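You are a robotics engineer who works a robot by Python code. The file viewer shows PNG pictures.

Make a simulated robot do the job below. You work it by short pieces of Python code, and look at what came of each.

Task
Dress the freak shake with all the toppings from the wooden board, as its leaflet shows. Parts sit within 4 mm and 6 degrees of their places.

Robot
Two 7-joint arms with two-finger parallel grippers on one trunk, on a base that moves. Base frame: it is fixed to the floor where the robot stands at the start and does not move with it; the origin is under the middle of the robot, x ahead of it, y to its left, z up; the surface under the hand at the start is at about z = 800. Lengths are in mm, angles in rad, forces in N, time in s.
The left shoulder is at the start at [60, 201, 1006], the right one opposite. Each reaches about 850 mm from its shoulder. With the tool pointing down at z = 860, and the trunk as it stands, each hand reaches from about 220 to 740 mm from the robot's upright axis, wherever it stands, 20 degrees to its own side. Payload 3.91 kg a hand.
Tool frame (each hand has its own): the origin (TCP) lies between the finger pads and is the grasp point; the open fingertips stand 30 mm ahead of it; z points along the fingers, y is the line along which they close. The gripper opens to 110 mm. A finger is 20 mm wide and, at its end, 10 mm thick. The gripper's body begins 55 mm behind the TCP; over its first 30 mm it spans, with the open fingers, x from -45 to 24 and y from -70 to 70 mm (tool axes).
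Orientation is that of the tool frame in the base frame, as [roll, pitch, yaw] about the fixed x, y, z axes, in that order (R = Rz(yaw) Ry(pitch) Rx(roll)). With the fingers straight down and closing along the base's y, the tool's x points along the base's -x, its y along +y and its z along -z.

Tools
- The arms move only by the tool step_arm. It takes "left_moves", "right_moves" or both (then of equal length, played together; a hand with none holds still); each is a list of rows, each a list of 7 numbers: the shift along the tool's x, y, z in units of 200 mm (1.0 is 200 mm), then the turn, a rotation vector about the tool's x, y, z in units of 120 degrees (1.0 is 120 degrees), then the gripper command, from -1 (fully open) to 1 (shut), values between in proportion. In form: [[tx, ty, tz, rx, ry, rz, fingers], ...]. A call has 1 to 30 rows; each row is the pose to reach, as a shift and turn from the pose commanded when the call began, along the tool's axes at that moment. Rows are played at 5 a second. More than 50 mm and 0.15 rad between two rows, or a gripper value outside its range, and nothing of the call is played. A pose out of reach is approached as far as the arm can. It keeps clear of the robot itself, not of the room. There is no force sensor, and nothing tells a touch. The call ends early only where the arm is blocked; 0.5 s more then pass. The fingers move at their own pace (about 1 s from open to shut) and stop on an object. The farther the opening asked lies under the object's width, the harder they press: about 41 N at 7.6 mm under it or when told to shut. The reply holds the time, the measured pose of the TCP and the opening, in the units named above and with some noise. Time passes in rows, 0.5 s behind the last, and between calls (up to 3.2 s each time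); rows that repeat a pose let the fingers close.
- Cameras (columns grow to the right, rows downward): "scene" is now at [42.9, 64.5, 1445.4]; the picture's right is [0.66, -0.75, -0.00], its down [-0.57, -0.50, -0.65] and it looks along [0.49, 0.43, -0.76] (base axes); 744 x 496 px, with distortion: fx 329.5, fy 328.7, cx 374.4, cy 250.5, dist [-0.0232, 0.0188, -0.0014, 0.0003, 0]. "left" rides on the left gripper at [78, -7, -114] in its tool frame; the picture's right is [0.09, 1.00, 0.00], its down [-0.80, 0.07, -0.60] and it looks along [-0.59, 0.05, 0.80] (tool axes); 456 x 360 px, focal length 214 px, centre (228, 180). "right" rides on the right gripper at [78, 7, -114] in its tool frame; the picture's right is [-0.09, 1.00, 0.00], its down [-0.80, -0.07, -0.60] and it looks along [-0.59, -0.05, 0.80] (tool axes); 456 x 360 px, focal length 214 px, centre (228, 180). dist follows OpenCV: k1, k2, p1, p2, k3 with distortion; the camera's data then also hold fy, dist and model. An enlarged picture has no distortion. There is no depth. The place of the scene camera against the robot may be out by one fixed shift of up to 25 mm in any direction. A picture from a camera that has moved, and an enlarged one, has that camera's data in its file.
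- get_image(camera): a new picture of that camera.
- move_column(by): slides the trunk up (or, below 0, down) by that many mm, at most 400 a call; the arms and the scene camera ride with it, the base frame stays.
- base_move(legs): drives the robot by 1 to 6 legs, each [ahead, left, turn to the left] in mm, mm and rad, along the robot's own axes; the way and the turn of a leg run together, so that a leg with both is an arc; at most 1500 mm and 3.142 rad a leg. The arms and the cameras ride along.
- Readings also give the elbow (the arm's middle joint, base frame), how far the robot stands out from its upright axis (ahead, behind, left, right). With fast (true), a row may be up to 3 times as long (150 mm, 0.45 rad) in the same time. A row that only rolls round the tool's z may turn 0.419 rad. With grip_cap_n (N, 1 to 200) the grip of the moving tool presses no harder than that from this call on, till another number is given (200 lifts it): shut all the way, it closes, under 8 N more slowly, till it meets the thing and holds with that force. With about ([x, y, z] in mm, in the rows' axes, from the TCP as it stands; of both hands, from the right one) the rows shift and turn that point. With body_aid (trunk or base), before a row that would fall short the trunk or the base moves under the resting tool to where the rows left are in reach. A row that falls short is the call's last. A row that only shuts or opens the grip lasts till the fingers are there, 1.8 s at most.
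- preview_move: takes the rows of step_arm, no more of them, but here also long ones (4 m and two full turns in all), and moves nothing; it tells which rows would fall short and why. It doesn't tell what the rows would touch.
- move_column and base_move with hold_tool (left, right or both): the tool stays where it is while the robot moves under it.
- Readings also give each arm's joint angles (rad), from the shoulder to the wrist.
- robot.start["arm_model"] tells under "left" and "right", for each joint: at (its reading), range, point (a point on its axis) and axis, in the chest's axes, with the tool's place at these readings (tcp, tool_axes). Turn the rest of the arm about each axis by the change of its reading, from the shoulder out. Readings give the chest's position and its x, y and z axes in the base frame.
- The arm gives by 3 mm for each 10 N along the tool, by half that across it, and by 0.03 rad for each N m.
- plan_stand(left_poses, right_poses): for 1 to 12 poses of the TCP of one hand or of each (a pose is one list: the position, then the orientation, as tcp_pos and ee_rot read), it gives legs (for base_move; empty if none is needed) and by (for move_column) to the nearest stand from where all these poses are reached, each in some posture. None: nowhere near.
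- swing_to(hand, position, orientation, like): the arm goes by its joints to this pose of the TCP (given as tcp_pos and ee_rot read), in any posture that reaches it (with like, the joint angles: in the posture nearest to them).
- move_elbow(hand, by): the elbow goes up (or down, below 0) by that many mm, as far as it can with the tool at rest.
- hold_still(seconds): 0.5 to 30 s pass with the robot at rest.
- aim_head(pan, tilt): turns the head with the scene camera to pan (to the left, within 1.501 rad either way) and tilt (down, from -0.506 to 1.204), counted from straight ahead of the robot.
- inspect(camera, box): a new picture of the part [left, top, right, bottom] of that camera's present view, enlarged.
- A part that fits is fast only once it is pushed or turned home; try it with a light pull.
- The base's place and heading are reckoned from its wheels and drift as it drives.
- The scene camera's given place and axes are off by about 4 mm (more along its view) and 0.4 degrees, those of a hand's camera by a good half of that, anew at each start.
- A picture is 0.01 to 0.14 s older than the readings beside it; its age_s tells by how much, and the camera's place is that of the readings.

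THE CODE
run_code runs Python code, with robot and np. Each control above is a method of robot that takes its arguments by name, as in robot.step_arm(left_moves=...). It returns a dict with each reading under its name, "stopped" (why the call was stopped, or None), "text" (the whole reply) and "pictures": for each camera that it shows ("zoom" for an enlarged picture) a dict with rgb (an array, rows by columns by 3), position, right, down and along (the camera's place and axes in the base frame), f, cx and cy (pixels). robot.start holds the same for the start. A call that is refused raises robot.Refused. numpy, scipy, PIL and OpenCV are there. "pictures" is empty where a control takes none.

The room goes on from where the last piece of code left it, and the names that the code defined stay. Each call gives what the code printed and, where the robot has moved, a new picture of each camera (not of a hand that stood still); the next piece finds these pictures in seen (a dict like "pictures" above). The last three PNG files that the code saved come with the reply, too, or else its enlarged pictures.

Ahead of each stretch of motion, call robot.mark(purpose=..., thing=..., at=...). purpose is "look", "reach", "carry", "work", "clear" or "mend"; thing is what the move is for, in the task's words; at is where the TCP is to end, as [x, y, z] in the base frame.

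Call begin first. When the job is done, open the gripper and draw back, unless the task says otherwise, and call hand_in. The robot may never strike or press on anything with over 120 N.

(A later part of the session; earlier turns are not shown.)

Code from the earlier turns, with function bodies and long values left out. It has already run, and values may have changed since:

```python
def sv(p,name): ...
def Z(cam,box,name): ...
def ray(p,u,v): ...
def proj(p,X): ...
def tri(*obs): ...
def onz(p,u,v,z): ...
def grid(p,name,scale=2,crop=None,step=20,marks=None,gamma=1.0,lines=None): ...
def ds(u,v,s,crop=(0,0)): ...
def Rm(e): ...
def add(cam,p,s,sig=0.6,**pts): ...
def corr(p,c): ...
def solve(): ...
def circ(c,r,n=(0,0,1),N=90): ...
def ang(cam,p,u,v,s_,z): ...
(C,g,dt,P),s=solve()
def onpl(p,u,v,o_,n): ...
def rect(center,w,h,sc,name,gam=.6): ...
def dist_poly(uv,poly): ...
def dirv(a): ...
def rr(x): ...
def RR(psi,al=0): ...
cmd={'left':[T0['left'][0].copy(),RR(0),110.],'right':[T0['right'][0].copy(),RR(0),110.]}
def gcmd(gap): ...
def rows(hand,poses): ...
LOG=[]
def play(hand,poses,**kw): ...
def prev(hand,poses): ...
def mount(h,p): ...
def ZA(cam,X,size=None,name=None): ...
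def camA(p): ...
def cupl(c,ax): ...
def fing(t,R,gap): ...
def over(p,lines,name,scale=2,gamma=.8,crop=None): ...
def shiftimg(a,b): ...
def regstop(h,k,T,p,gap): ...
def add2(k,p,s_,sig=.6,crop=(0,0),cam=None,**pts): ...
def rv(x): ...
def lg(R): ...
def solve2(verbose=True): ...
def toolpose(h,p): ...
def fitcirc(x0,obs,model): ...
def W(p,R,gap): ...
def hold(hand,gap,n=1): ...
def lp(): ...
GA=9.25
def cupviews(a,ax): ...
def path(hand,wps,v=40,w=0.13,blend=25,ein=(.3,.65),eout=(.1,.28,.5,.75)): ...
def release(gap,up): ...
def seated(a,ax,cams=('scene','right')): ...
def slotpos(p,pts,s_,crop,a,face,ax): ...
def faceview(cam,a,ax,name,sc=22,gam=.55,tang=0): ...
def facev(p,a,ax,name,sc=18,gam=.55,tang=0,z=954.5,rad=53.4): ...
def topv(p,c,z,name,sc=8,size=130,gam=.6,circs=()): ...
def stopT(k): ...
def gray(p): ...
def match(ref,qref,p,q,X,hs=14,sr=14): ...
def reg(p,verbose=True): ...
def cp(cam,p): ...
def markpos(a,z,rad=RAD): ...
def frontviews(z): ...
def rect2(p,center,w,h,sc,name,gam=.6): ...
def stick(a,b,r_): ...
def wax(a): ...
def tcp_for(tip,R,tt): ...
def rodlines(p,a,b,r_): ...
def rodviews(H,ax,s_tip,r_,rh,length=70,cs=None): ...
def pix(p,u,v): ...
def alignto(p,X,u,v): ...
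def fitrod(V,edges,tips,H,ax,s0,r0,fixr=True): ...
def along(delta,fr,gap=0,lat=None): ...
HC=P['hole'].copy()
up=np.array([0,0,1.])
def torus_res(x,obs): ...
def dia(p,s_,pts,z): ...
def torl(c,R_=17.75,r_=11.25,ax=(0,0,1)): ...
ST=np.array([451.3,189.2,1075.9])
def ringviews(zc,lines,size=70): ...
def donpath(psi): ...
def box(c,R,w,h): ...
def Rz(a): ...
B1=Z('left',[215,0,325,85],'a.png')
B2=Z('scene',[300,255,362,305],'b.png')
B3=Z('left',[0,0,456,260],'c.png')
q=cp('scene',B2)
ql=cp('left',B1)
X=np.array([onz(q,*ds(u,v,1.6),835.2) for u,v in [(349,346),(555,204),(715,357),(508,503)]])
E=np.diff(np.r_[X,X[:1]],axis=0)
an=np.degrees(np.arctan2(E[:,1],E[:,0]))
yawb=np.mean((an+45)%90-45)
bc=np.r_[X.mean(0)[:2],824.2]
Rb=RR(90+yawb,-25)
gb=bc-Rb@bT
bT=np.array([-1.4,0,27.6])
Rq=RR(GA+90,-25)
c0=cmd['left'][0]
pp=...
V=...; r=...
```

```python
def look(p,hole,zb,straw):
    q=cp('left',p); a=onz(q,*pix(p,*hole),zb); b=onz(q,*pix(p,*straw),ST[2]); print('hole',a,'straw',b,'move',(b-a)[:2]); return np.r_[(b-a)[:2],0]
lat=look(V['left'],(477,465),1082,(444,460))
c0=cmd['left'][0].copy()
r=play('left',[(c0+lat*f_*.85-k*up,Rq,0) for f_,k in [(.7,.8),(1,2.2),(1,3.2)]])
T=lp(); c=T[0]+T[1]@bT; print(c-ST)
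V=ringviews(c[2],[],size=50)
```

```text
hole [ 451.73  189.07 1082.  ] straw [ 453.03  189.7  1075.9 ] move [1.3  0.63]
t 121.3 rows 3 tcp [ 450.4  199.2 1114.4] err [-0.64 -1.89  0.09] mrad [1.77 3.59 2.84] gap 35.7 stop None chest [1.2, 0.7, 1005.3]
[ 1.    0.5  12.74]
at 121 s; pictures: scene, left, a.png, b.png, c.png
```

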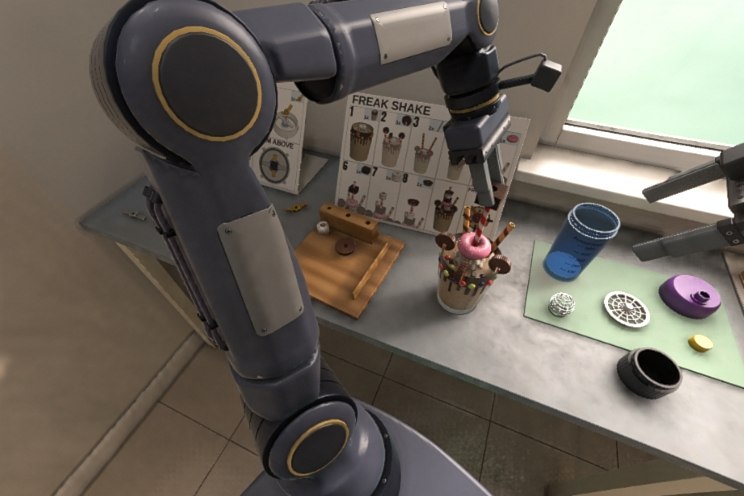

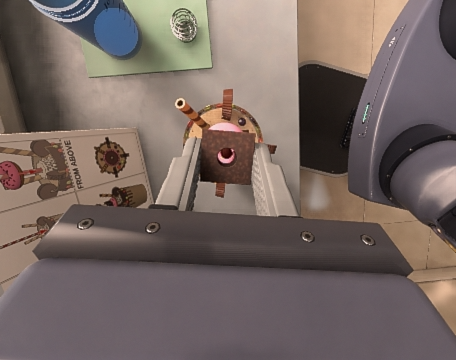

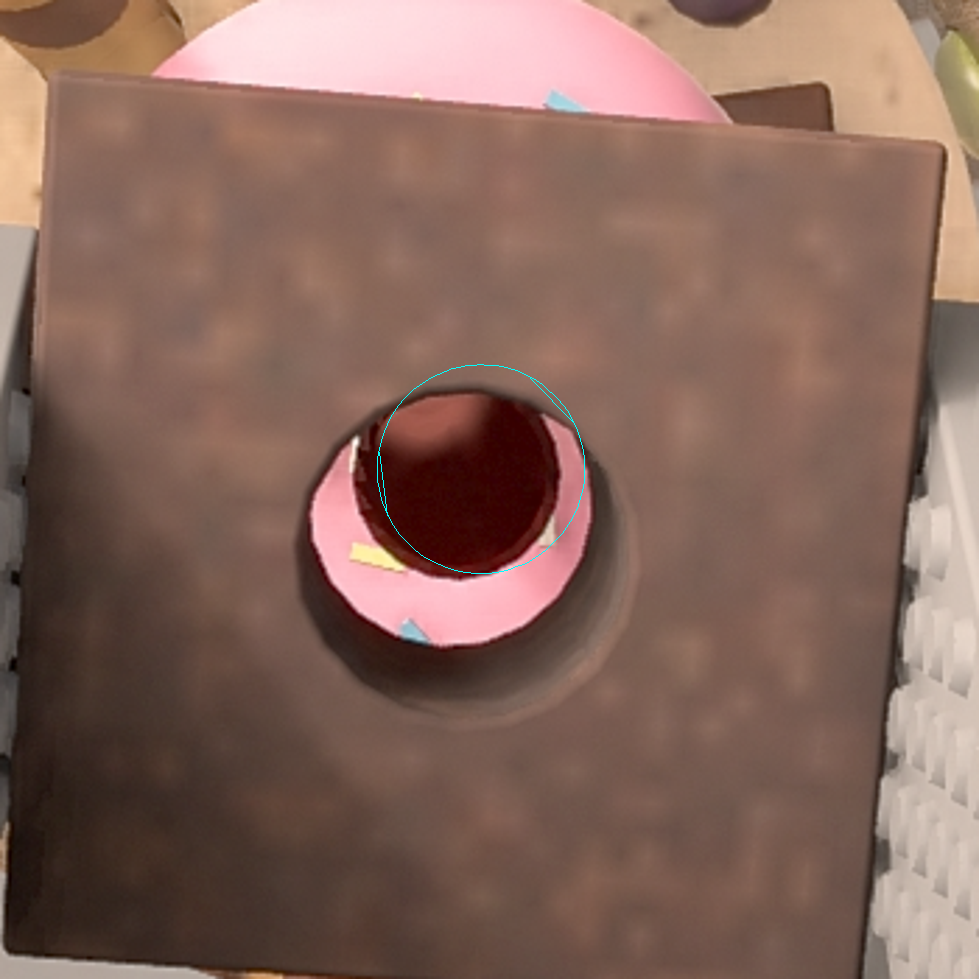

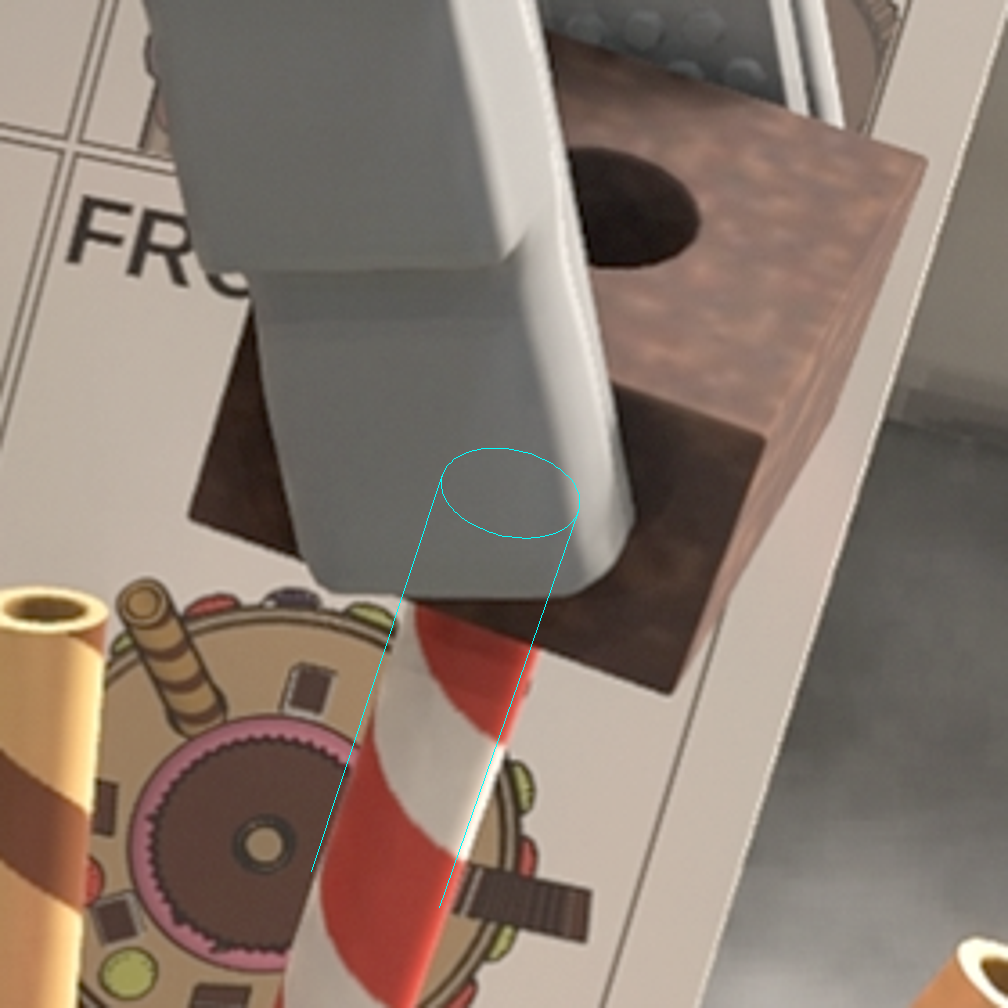

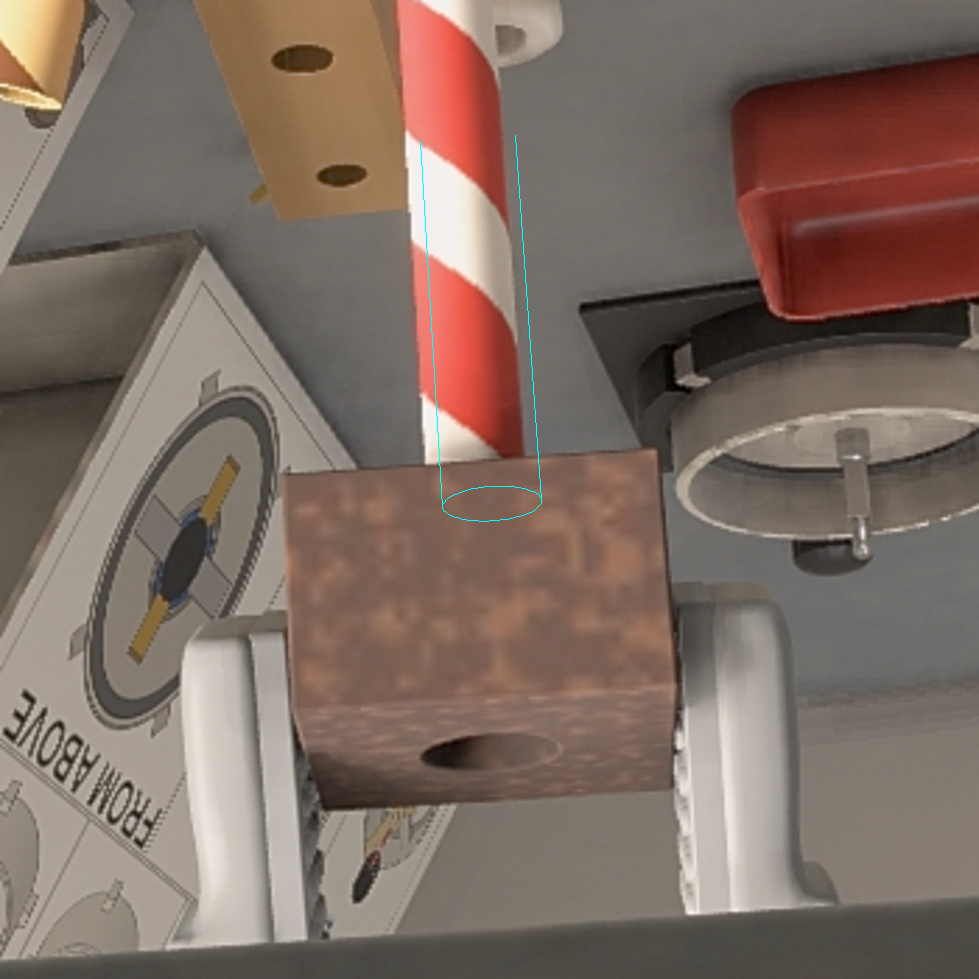

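```python
lat=look(V['left'],(451,507),1077.8,(455,473))
c0=cmd['left'][0].copy()
r=play('left',[(c0+lat*.8-k*up,Rq,0) for k in [0,.6]])
T=lp(); c=T[0]+T[1]@bT; print(c-ST)
p=ZA('left',c,size=50); uv=proj(cp('left',p),c); cr=(int(uv[0]-110),int(uv[1]-110),int(uv[0]+110),int(uv[1]+110)); grid(p,'a.png',4,crop=cr,gamma=.6); p['crop']=cr[:2]; p['sc']=4
```

```text
hole [ 452.36  191.09 1077.8 ] straw [ 452.46  189.64 1075.9 ] move [ 0.1  -1.45]
t 122.0 rows 2 tcp [ 450.6  198.7 1114.1] err [-0.52 -1.23  0.39] mrad [1.77 3.59 2.84] gap 35.7 stop None chest [1.2, 0.7, 1005.3]
[ 1.3   0.12 12.65]
at 122 s; pictures: scene, a.png
```

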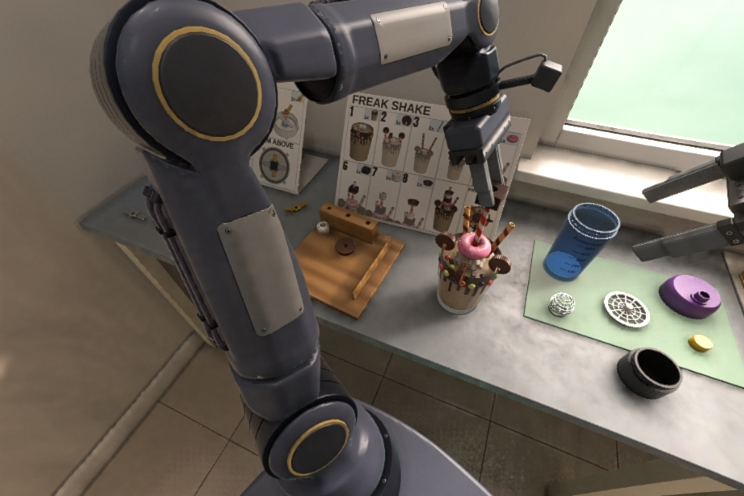

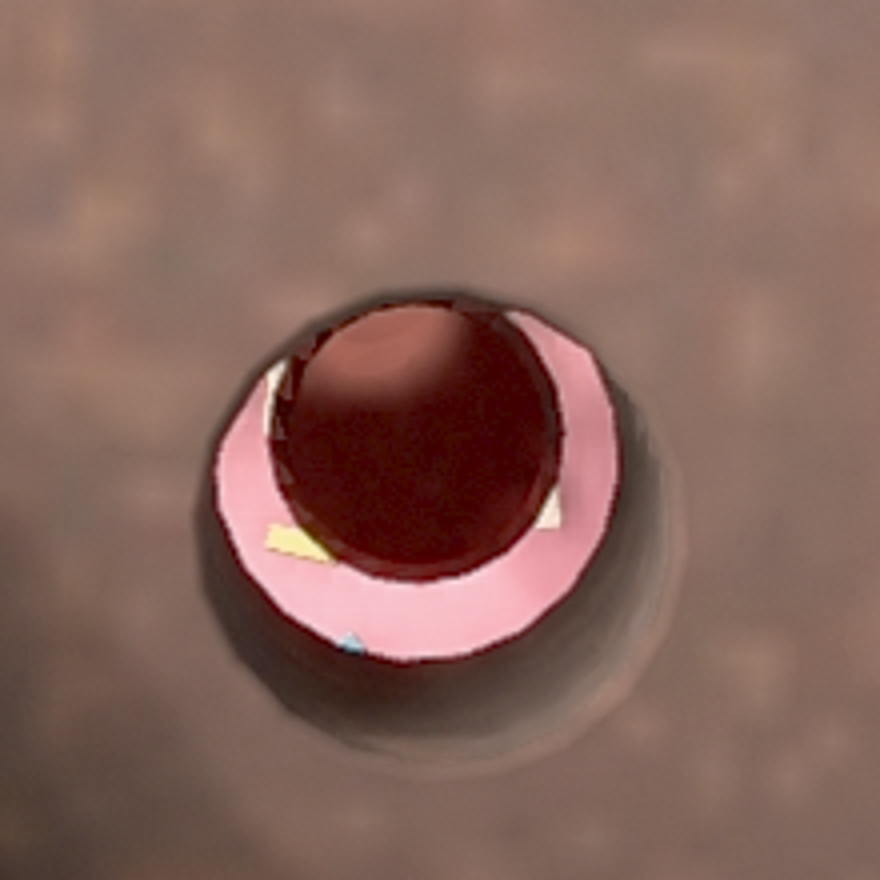

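```python
c0=cmd['left'][0].copy(); lat=np.array([0,-.55,0]); D=95.3; tq=lp()[0]
ks=[.8,2.8,6,11,18,28,41,55,69,80,88,D-3.5,D-1.2,D]
r=play('left',[(c0+lat+np.array([-.3,-.4,0])*k/D-k*up,Rq,0) for k in ks])
T=lp(); c=T[0]+T[1]@bT; print(c,'advance',(tq-T[0])[2])
for cam,n in [('scene','b.png'),('right','c.png')]:
    p=ZA(cam,HC+[0,0,35],size=130); grid(p,n,1.5 if cam=='scene' else 2.4,gamma=.7)
```

```text
t 125.1 rows 14 tcp [ 451.   195.8 1019.7] err [ 0.18 -3.18  1.29] mrad [1.77 3.59 1.84] gap 35.7 stop None chest [1.0, 0.6, 1005.4]
[452.94 186.69 994.19] advance 94.36039575660641
at 125 s; pictures: scene, left, b.png, c.png
```

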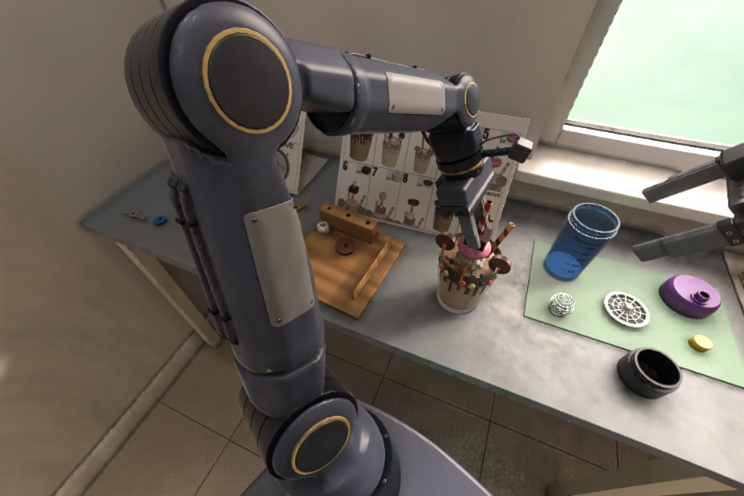

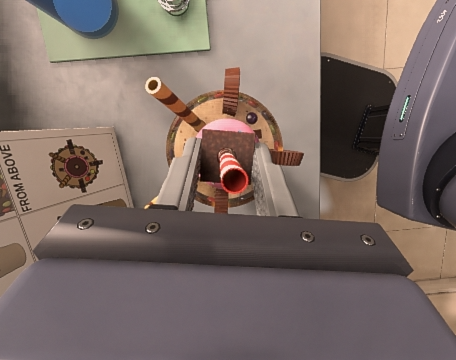

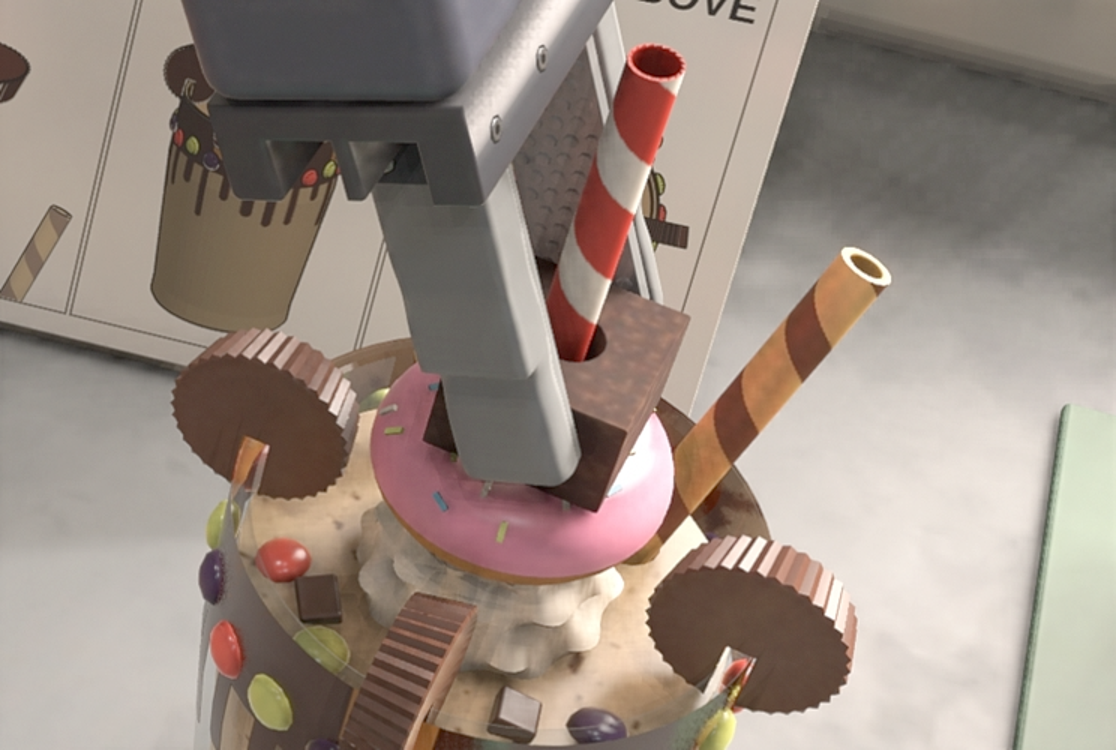

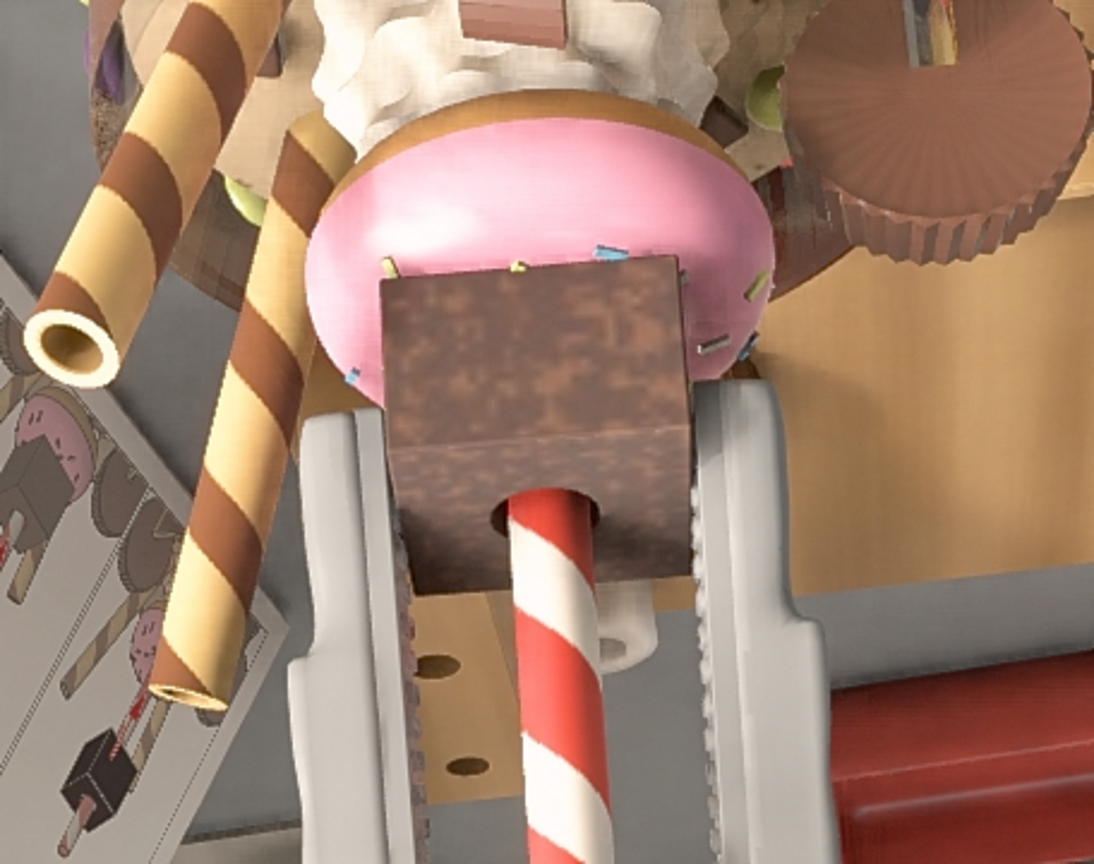

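```python
Rmm=RR(184,-25); mT=np.array([-1.2,0,27.]); mc=np.array([387.3,545.8,824.8]); gmm=mc-Rmm@mT
off=np.array([-.7,-1.,.9]); c0=cmd['left'][0]
sv_=cmd['left']; cmd['left']=[c0,Rq,50]
pp=path('left',[(c0+[0,0,22],Rq,50),(c0+[0,0,22]-65*Rq[:,2],Rq,50),W(gmm+[0,-25,110],Rmm,48),W(gmm+[0,0,65],Rmm,48),W(gmm,Rmm,48)],v=42,w=.14,blend=20,ein=(.2,.45,.7),eout=(.06,.16,.32,.5,.75))
cmd['left']=sv_
print(np.array([p[0]+p[1]@[0,0,30] for p in pp])); r=prev('left',pp)
def cyl(c,r_,h): return [circ(c+[0,0,z],rr_) for z in (-h/2,h/2) for rr_ in (r_,6.5)]
if 'every row' in r['text']:
    robot.mark(purpose='clear',thing='brownie',at=[*map(float,c0+off+[0,0,22]-65*Rq[:,2])])
    r=play('left',hold('left',50)); assert r['left_finger_gap']>46
    robot.mark(purpose='reach',thing='marshmallow',at=[*map(float,gmm)])
    r=play('left',pp); T=lp(); print(T[0]-gmm, T[1].T@(mc-T[0]),r['left_joint angles'])
    over(ZA('left',mc,size=90),cyl(mc,15.5,24)+fing(*T,49.5),'a.png',2.2)
    for cam,n in [('scene','b.png'),('right','c.png')]:
        p=ZA(cam,HC+[0,0,35],size=170)
        if cam=='scene': reg(p)
        over(p,box(HC+[0,0,35],Rz(GA),36,23),n,1.5 if cam=='scene' else 2.2)
```

```text
[[ 452.86  186.47  999.56]
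 [ 452.3   189.89 1017.92]
 [ 450.49  201.01 1044.81]
 [ 446.09  227.55 1065.56]
 [ 441.31  255.8  1052.36]
 [ 436.45  284.28 1039.16]
 [ 431.47  312.97 1025.96]
 [ 426.34  341.86 1012.75]
 [ 421.03  370.92  999.55]
 [ 415.53  400.12  986.35]
 [ 409.82  429.45  973.15]
 [ 403.88  458.86  959.95]
 [ 397.7   488.33  946.74]
 [ 391.42  518.92  930.67]
 [ 390.35  541.32  895.63]
 [ 390.35  546.96  865.07]
 [ 390.35  546.96  844.21]
 [ 390.35  546.96  830.87]
 [ 390.35  546.96  824.19]
 [ 390.35  546.96  821.69]]
every row is in reach
t 125.9 rows 1 tcp [ 451.3  196.4 1019.1] err [ 0.48 -2.58  0.69] mrad [1.48 5.38 2.  ] gap 49.6 stop None chest [1.2, 0.7, 1005.3]
t 130.6 rows 20 tcp [378.6 544.4 848.7] err [ 0.9  -1.68 -0.18] mrad [-2.72  5.16 -1.9 ] gap 49.7 stop None chest [1.1, 1.3, 1005.4]
[ 0.42  0.22 -0.41] [-1.25  0.17 26.45] [0.555, 0.403, -0.473, 1.782, 0.675, 0.527, 1.679]
scene reg [-0.19 -0.42] 4 [0.07 0.15]
at 131 s; pictures: scene, left, a.png, b.png, c.png
```

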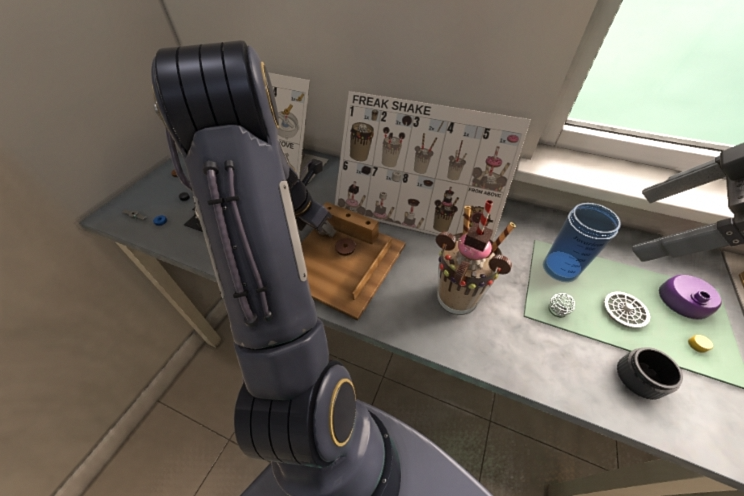

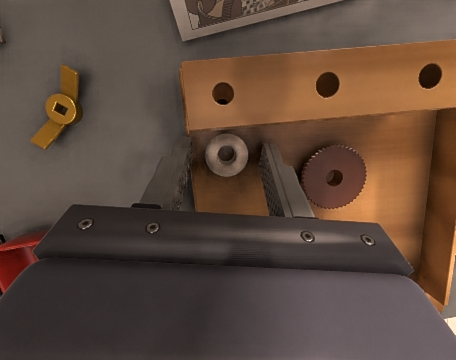

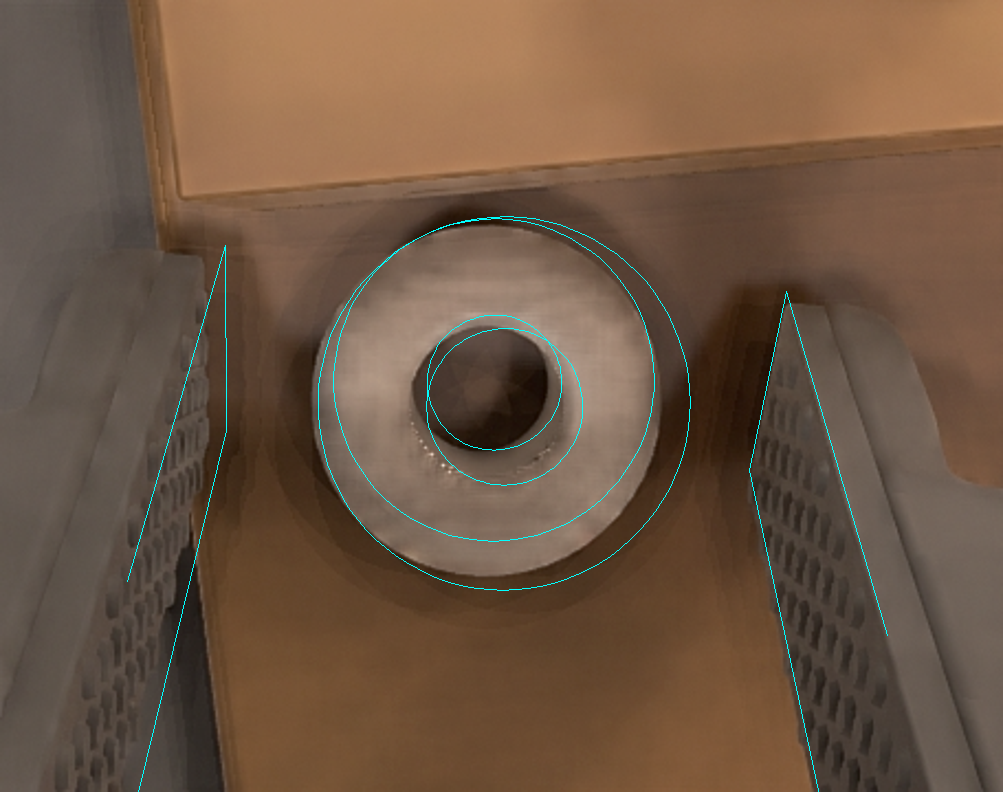

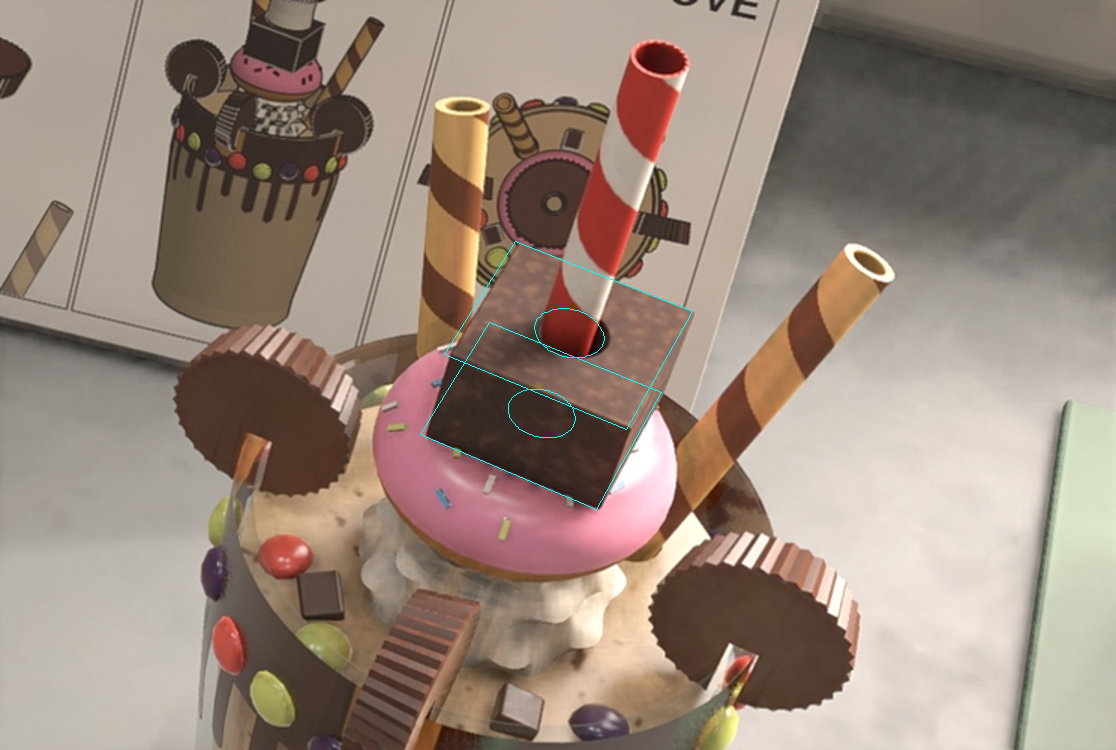

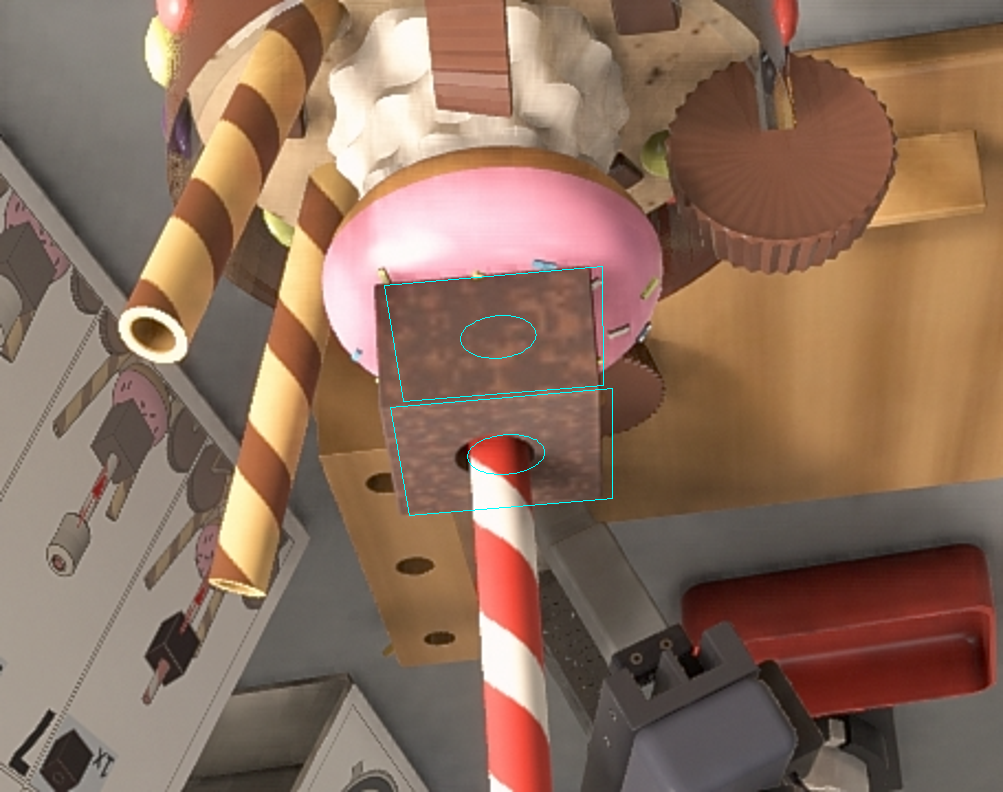

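```python
r=play('left',hold('left',0),grip_cap_n=9)
assert 25<r['left_finger_gap']<33
mT=np.array([-.9,0,27.0]); Rq2=RR(140,-25)
ST=np.array([451.7,189.1,1075.9])
robot.mark(purpose='carry',thing='marshmallow',at=[*map(float,np.r_[ST[:2],1018]-Rq2@mT)])
off=np.array([-.3,-1.8,.6]); c0=cmd['left'][0]
pp=path('left',[(c0+[0,0,85],Rmm,0),W(np.array([432,290,1118])-Rq2@mT,Rq2,0),W(ST+[0,0,50]-Rq2@mT,Rq2,0),W(ST+[0,0,18]-Rq2@mT,Rq2,0)],v=42,w=.14,blend=20,ein=(.15,.35,.65),eout=(.04,.1,.2,.35,.55,.78))
print(np.array([p[0]+p[1]@mT for p in pp])); r=prev('left',pp+[(pp[-1][0]-[0,0,k],Rq2,0) for k in (40,76)])
def through(c,name='a.png'):
    p=ZA('left',c,size=50); uv=proj(cp('left',p),c); cr=(int(uv[0]-130),int(uv[1]-130),int(uv[0]+130),int(uv[1]+130)); grid(p,name,3.6,crop=cr,gamma=.65); p['crop']=cr[:2]; p['sc']=3.6; return p
if 'every row' in r['text']:
    r=play('left',pp); T=lp(); c=T[0]+T[1]@mT; print(c-ST)
    V=ringviews(c[2],cyl(c,14.7,24),size=50); pt=through(c)
```

```text
t 133.4 rows 1 tcp [378.7 544.4 848.2] err [ 1.   -1.68 -0.68] mrad [-2.72  5.16 -1.9 ] gap 28.5 stop None chest [1.1, 1.3, 1005.4]
[[ 388.27  546.82  830.12]
 [ 388.27  546.82  844.33]
 [ 388.27  546.82  870.73]
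 [ 389.31  541.16  910.37]
 [ 394.76  511.25  938.02]
 [ 400.45  479.49  963.92]
 [ 406.04  447.74  989.81]
 [ 411.54  416.02 1015.71]
 [ 416.95  384.32 1041.6 ]
 [ 422.28  352.67 1067.5 ]
 [ 427.51  321.06 1093.39]
 [ 433.24  287.44 1115.8 ]
 [ 440.87  247.93 1120.83]
 [ 446.92  216.93 1123.26]
 [ 451.02  195.93 1119.92]
 [ 452.    190.9  1107.11]
 [ 452.    190.9  1098.99]
 [ 452.    190.9  1094.92]
 [ 452.    190.9  1093.3 ]]
every row is in reach
t 137.5 rows 19 tcp [ 443.1  195.3 1118.6] err [-0.78 -2.41  0.45] mrad [-1.48 -0.93 -0.12] gap 28.5 stop None chest [1.0, 0.7, 1005.4]
[-0.18  0.24 17.73]
at 138 s; pictures: scene, left, b.png, c.png, a.png
```

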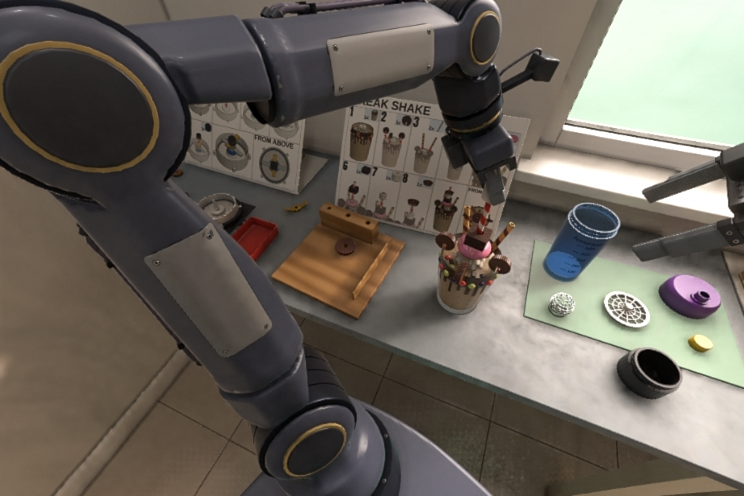

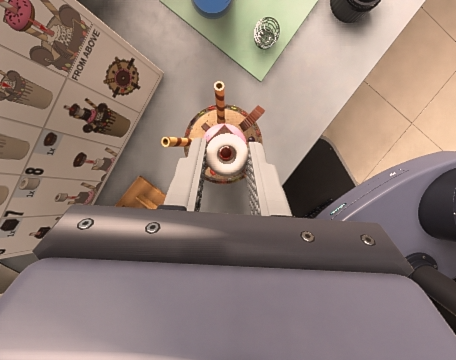

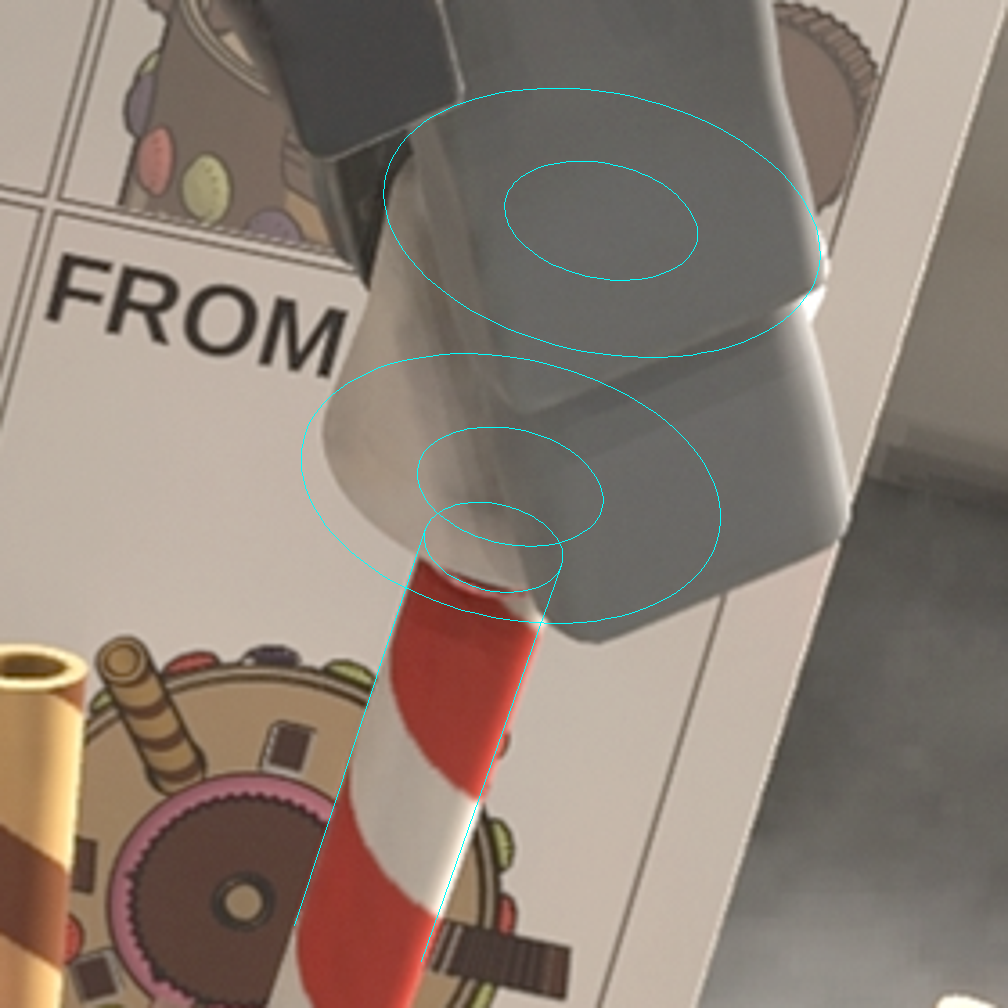

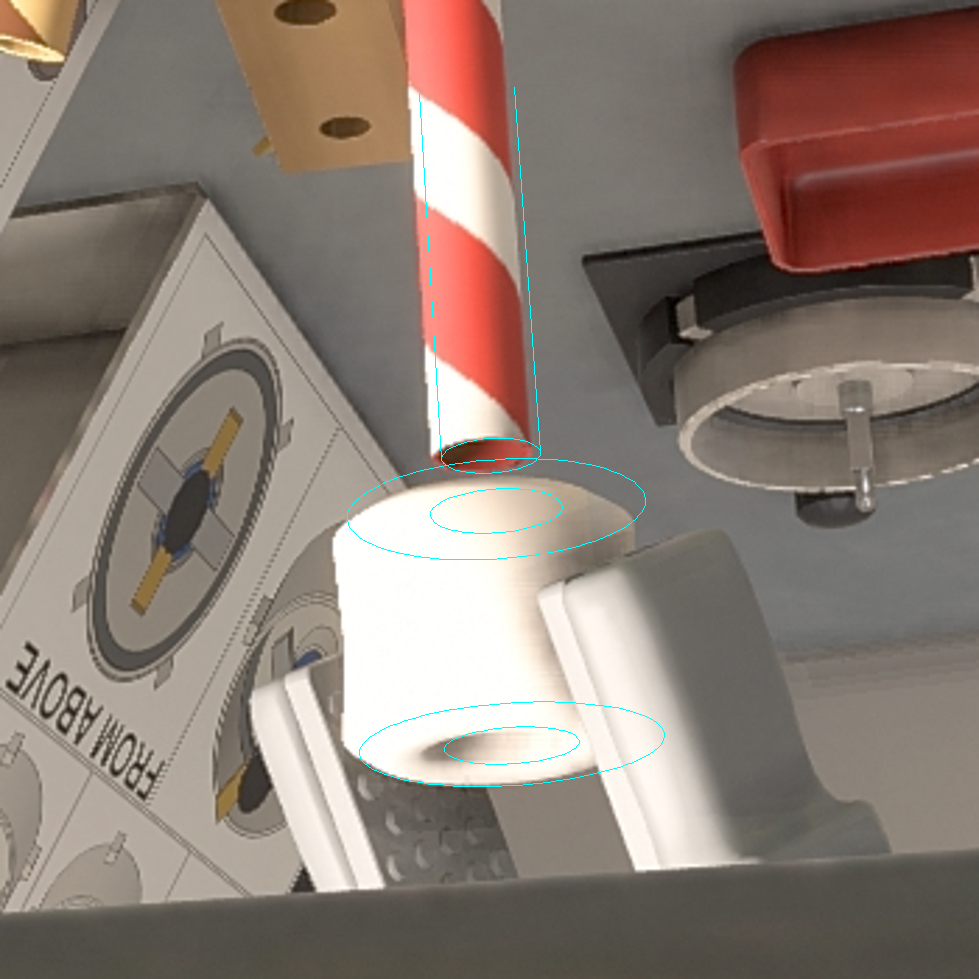

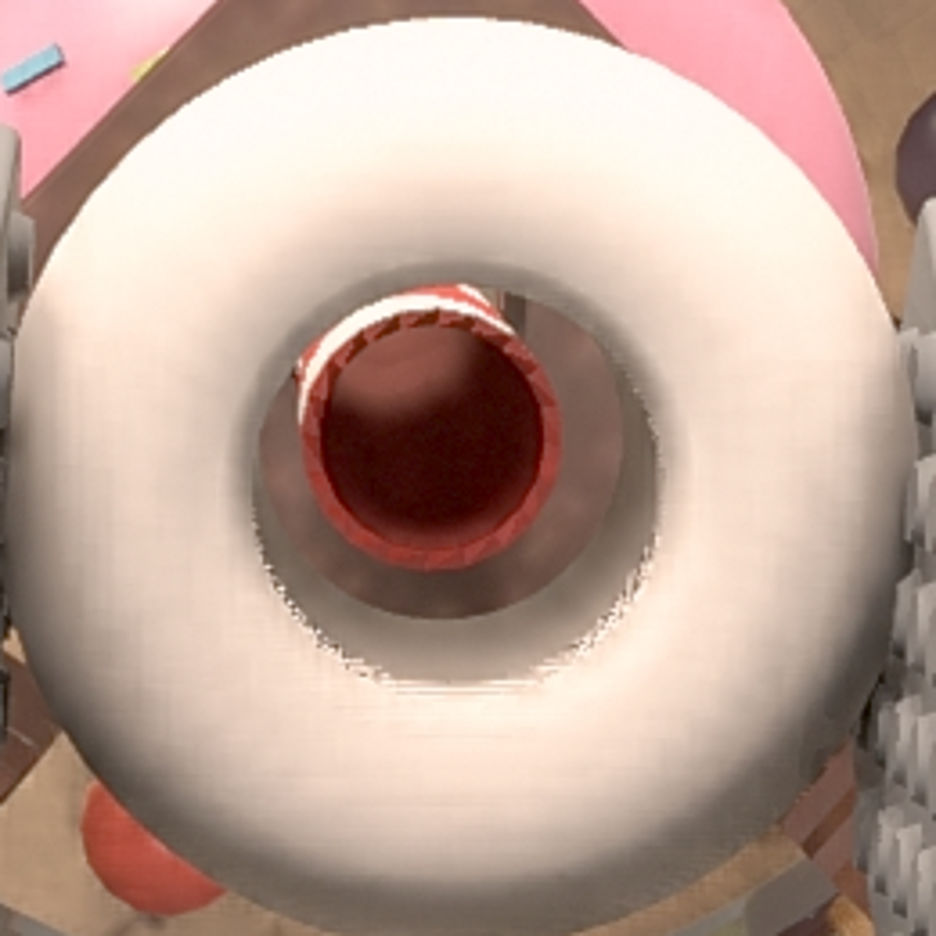

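```python
print(cmd['left'], off, mT, ST)
print(lp())
```

```text
[array([ 443.88,  197.71, 1118.15]), array([[ 0.69, -0.64,  0.32],
       [-0.58, -0.77, -0.27],
       [ 0.42,  0.  , -0.91]]), np.float64(0.0)] [-0.3 -1.8  0.6] [-0.9  0.  27. ] [ 451.7  189.1 1075.9]
(array([ 443.37,  196.17, 1118.47]), array([[ 0.69, -0.65,  0.32],
       [-0.59, -0.76, -0.27],
       [ 0.42, -0.  , -0.91]]))
at 138 s; pictures: none, as the robot has not moved
```

```python
t,R=lp(); c=t+R@mT; print(c)
pt=through(c,'a.png')
V=ringviews.__wrapped__ if False else None
for cam,n in [('scene','b.png'),('right','c.png')]:
    cc=c-[0,0,14]; p=ZA(cam,cc,size=60); uv=proj(cp(cam,p),cc); h=140 if cam=='scene' else 175
    cr=(int(max(0,uv[0]-h)),int(max(0,uv[1]-h)),int(uv[0]+h),int(uv[1]+h))
    over(p,rodlines(p,ST,ST-[0,0,40],4.9),n,3.0,crop=cr,gamma=.7)
```

```text
[ 451.52  189.34 1093.63]
at 138 s; pictures: a.png, b.png, c.png
```

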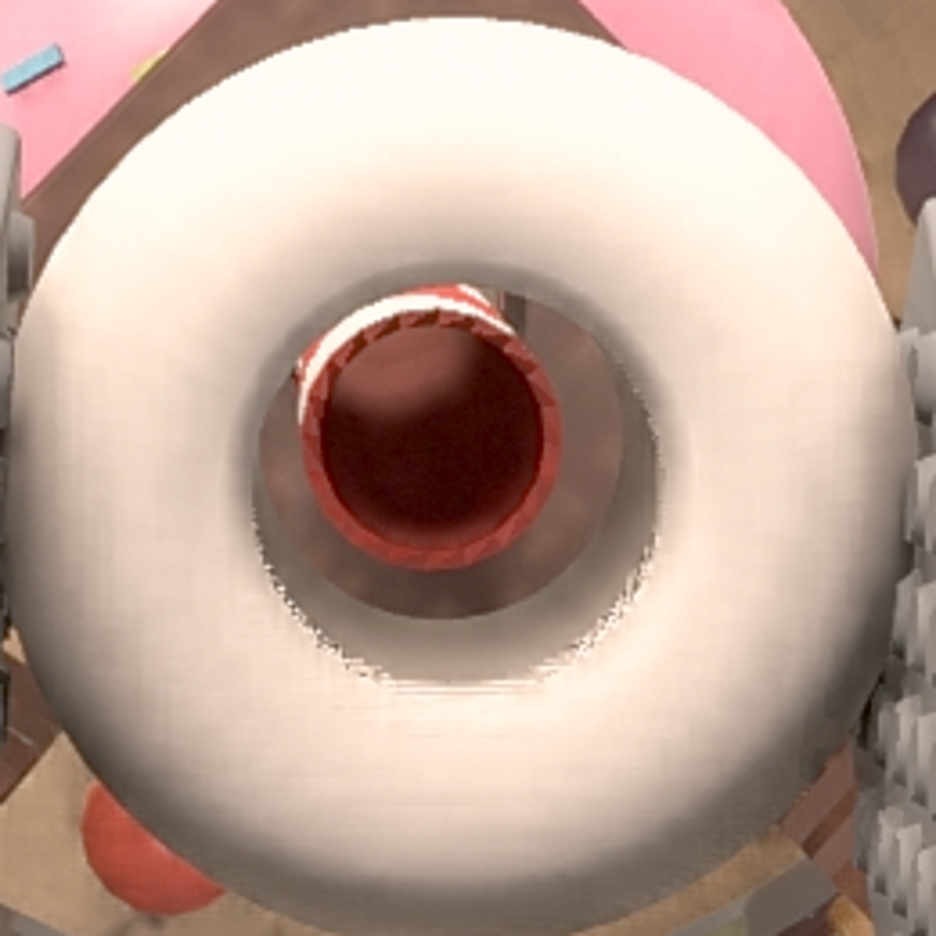

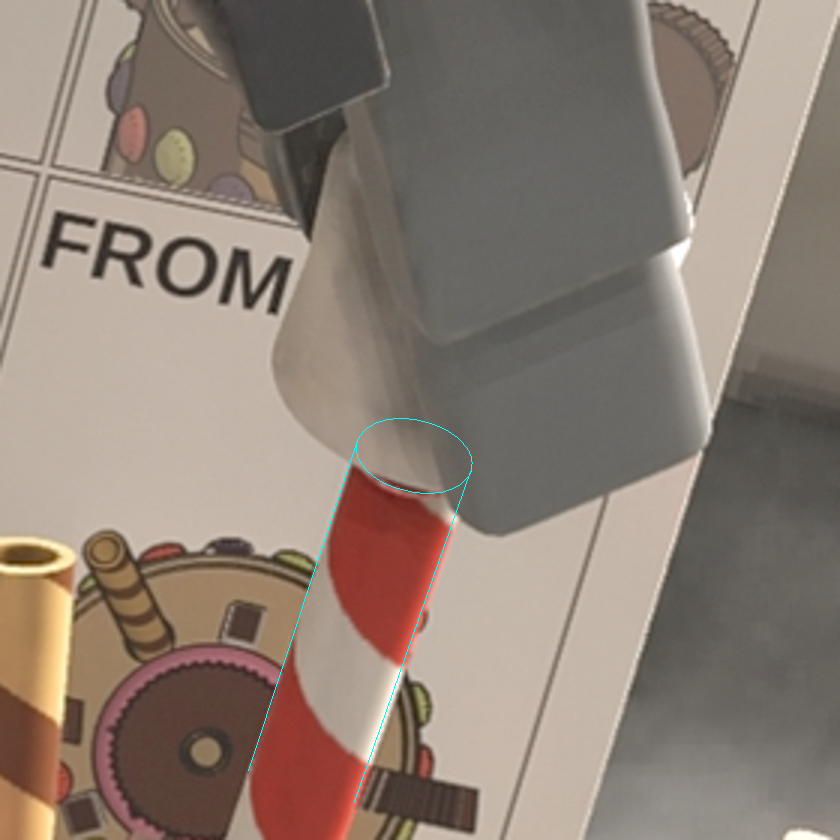

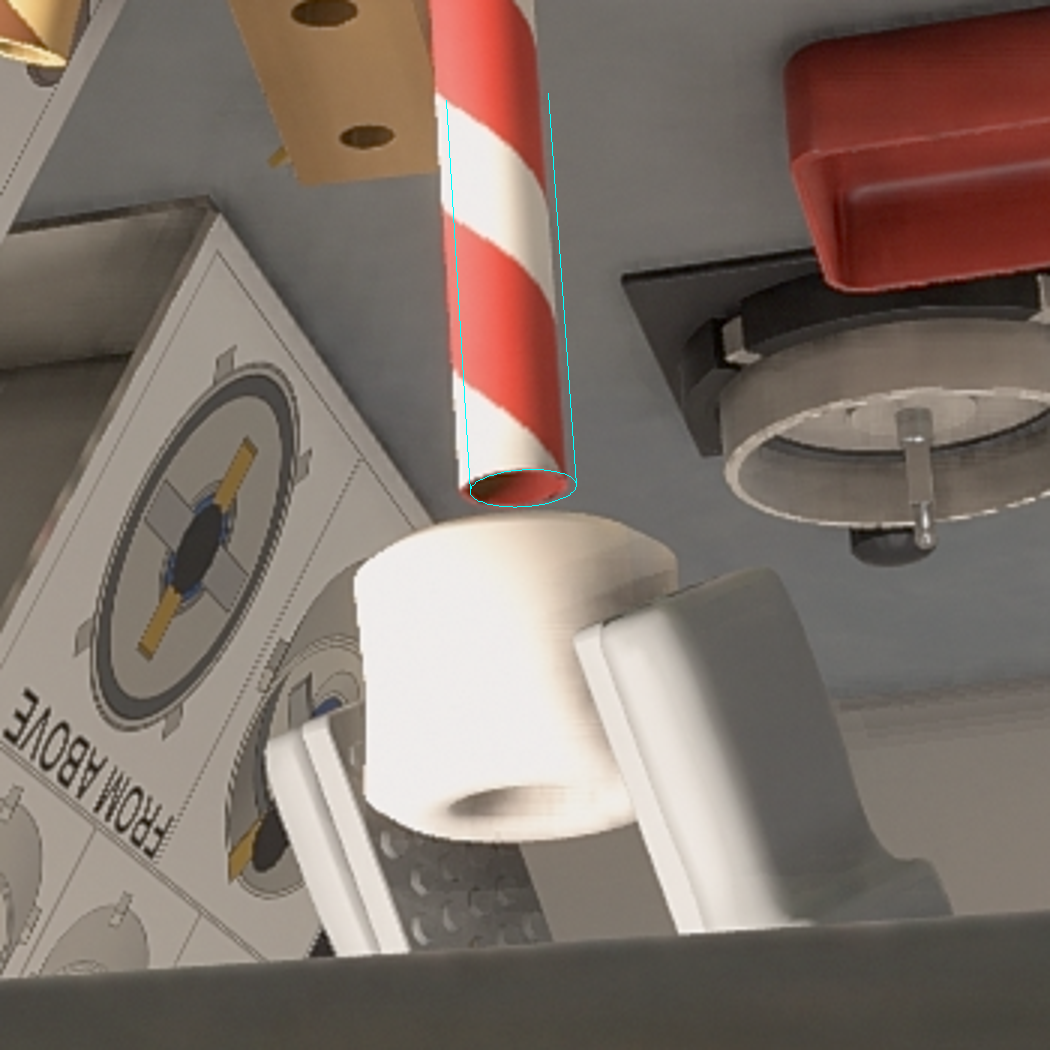

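```python
lat=look(pt,(441,438),1082,(432,438))
ax=(ST-np.array(HC)); ax/=np.linalg.norm(ax); print(ax)
p0,R0,g0=cmd['left']
ks=[.8,2.8,6,11,18,27,37,47,56,63,68,71,73,74]
pp=[(p0+lat*min(1,(i+1)/2)-ax*k,R0,g0) for i,k in enumerate(ks)]
robot.mark(purpose='carry',thing='marshmallow',at=[float(x) for x in pp[-1][0]+off])
r=play('left',pp)
t,R=lp(); c=t+R@mT; print('centre',c)
V=ringviews(c[2],cyl(c-[0,0,11.5],15,23) if False else [],size=70)
```

```text
hole [ 452.09  189.77 1082.  ] straw [ 451.81  190.17 1075.9 ] move [-0.28  0.41]
[0.   0.01 1.  ]
t 140.5 rows 14 tcp [ 442.7  195.3 1045.2] err [-0.85 -2.23  1.05] mrad [-1.59  1.76 -0.96] gap 28.5 stop None chest [1.0, 0.7, 1005.4]
centre [ 450.49  189.7  1020.54]
at 141 s; pictures: scene, left, a.png, b.png, c.png
```

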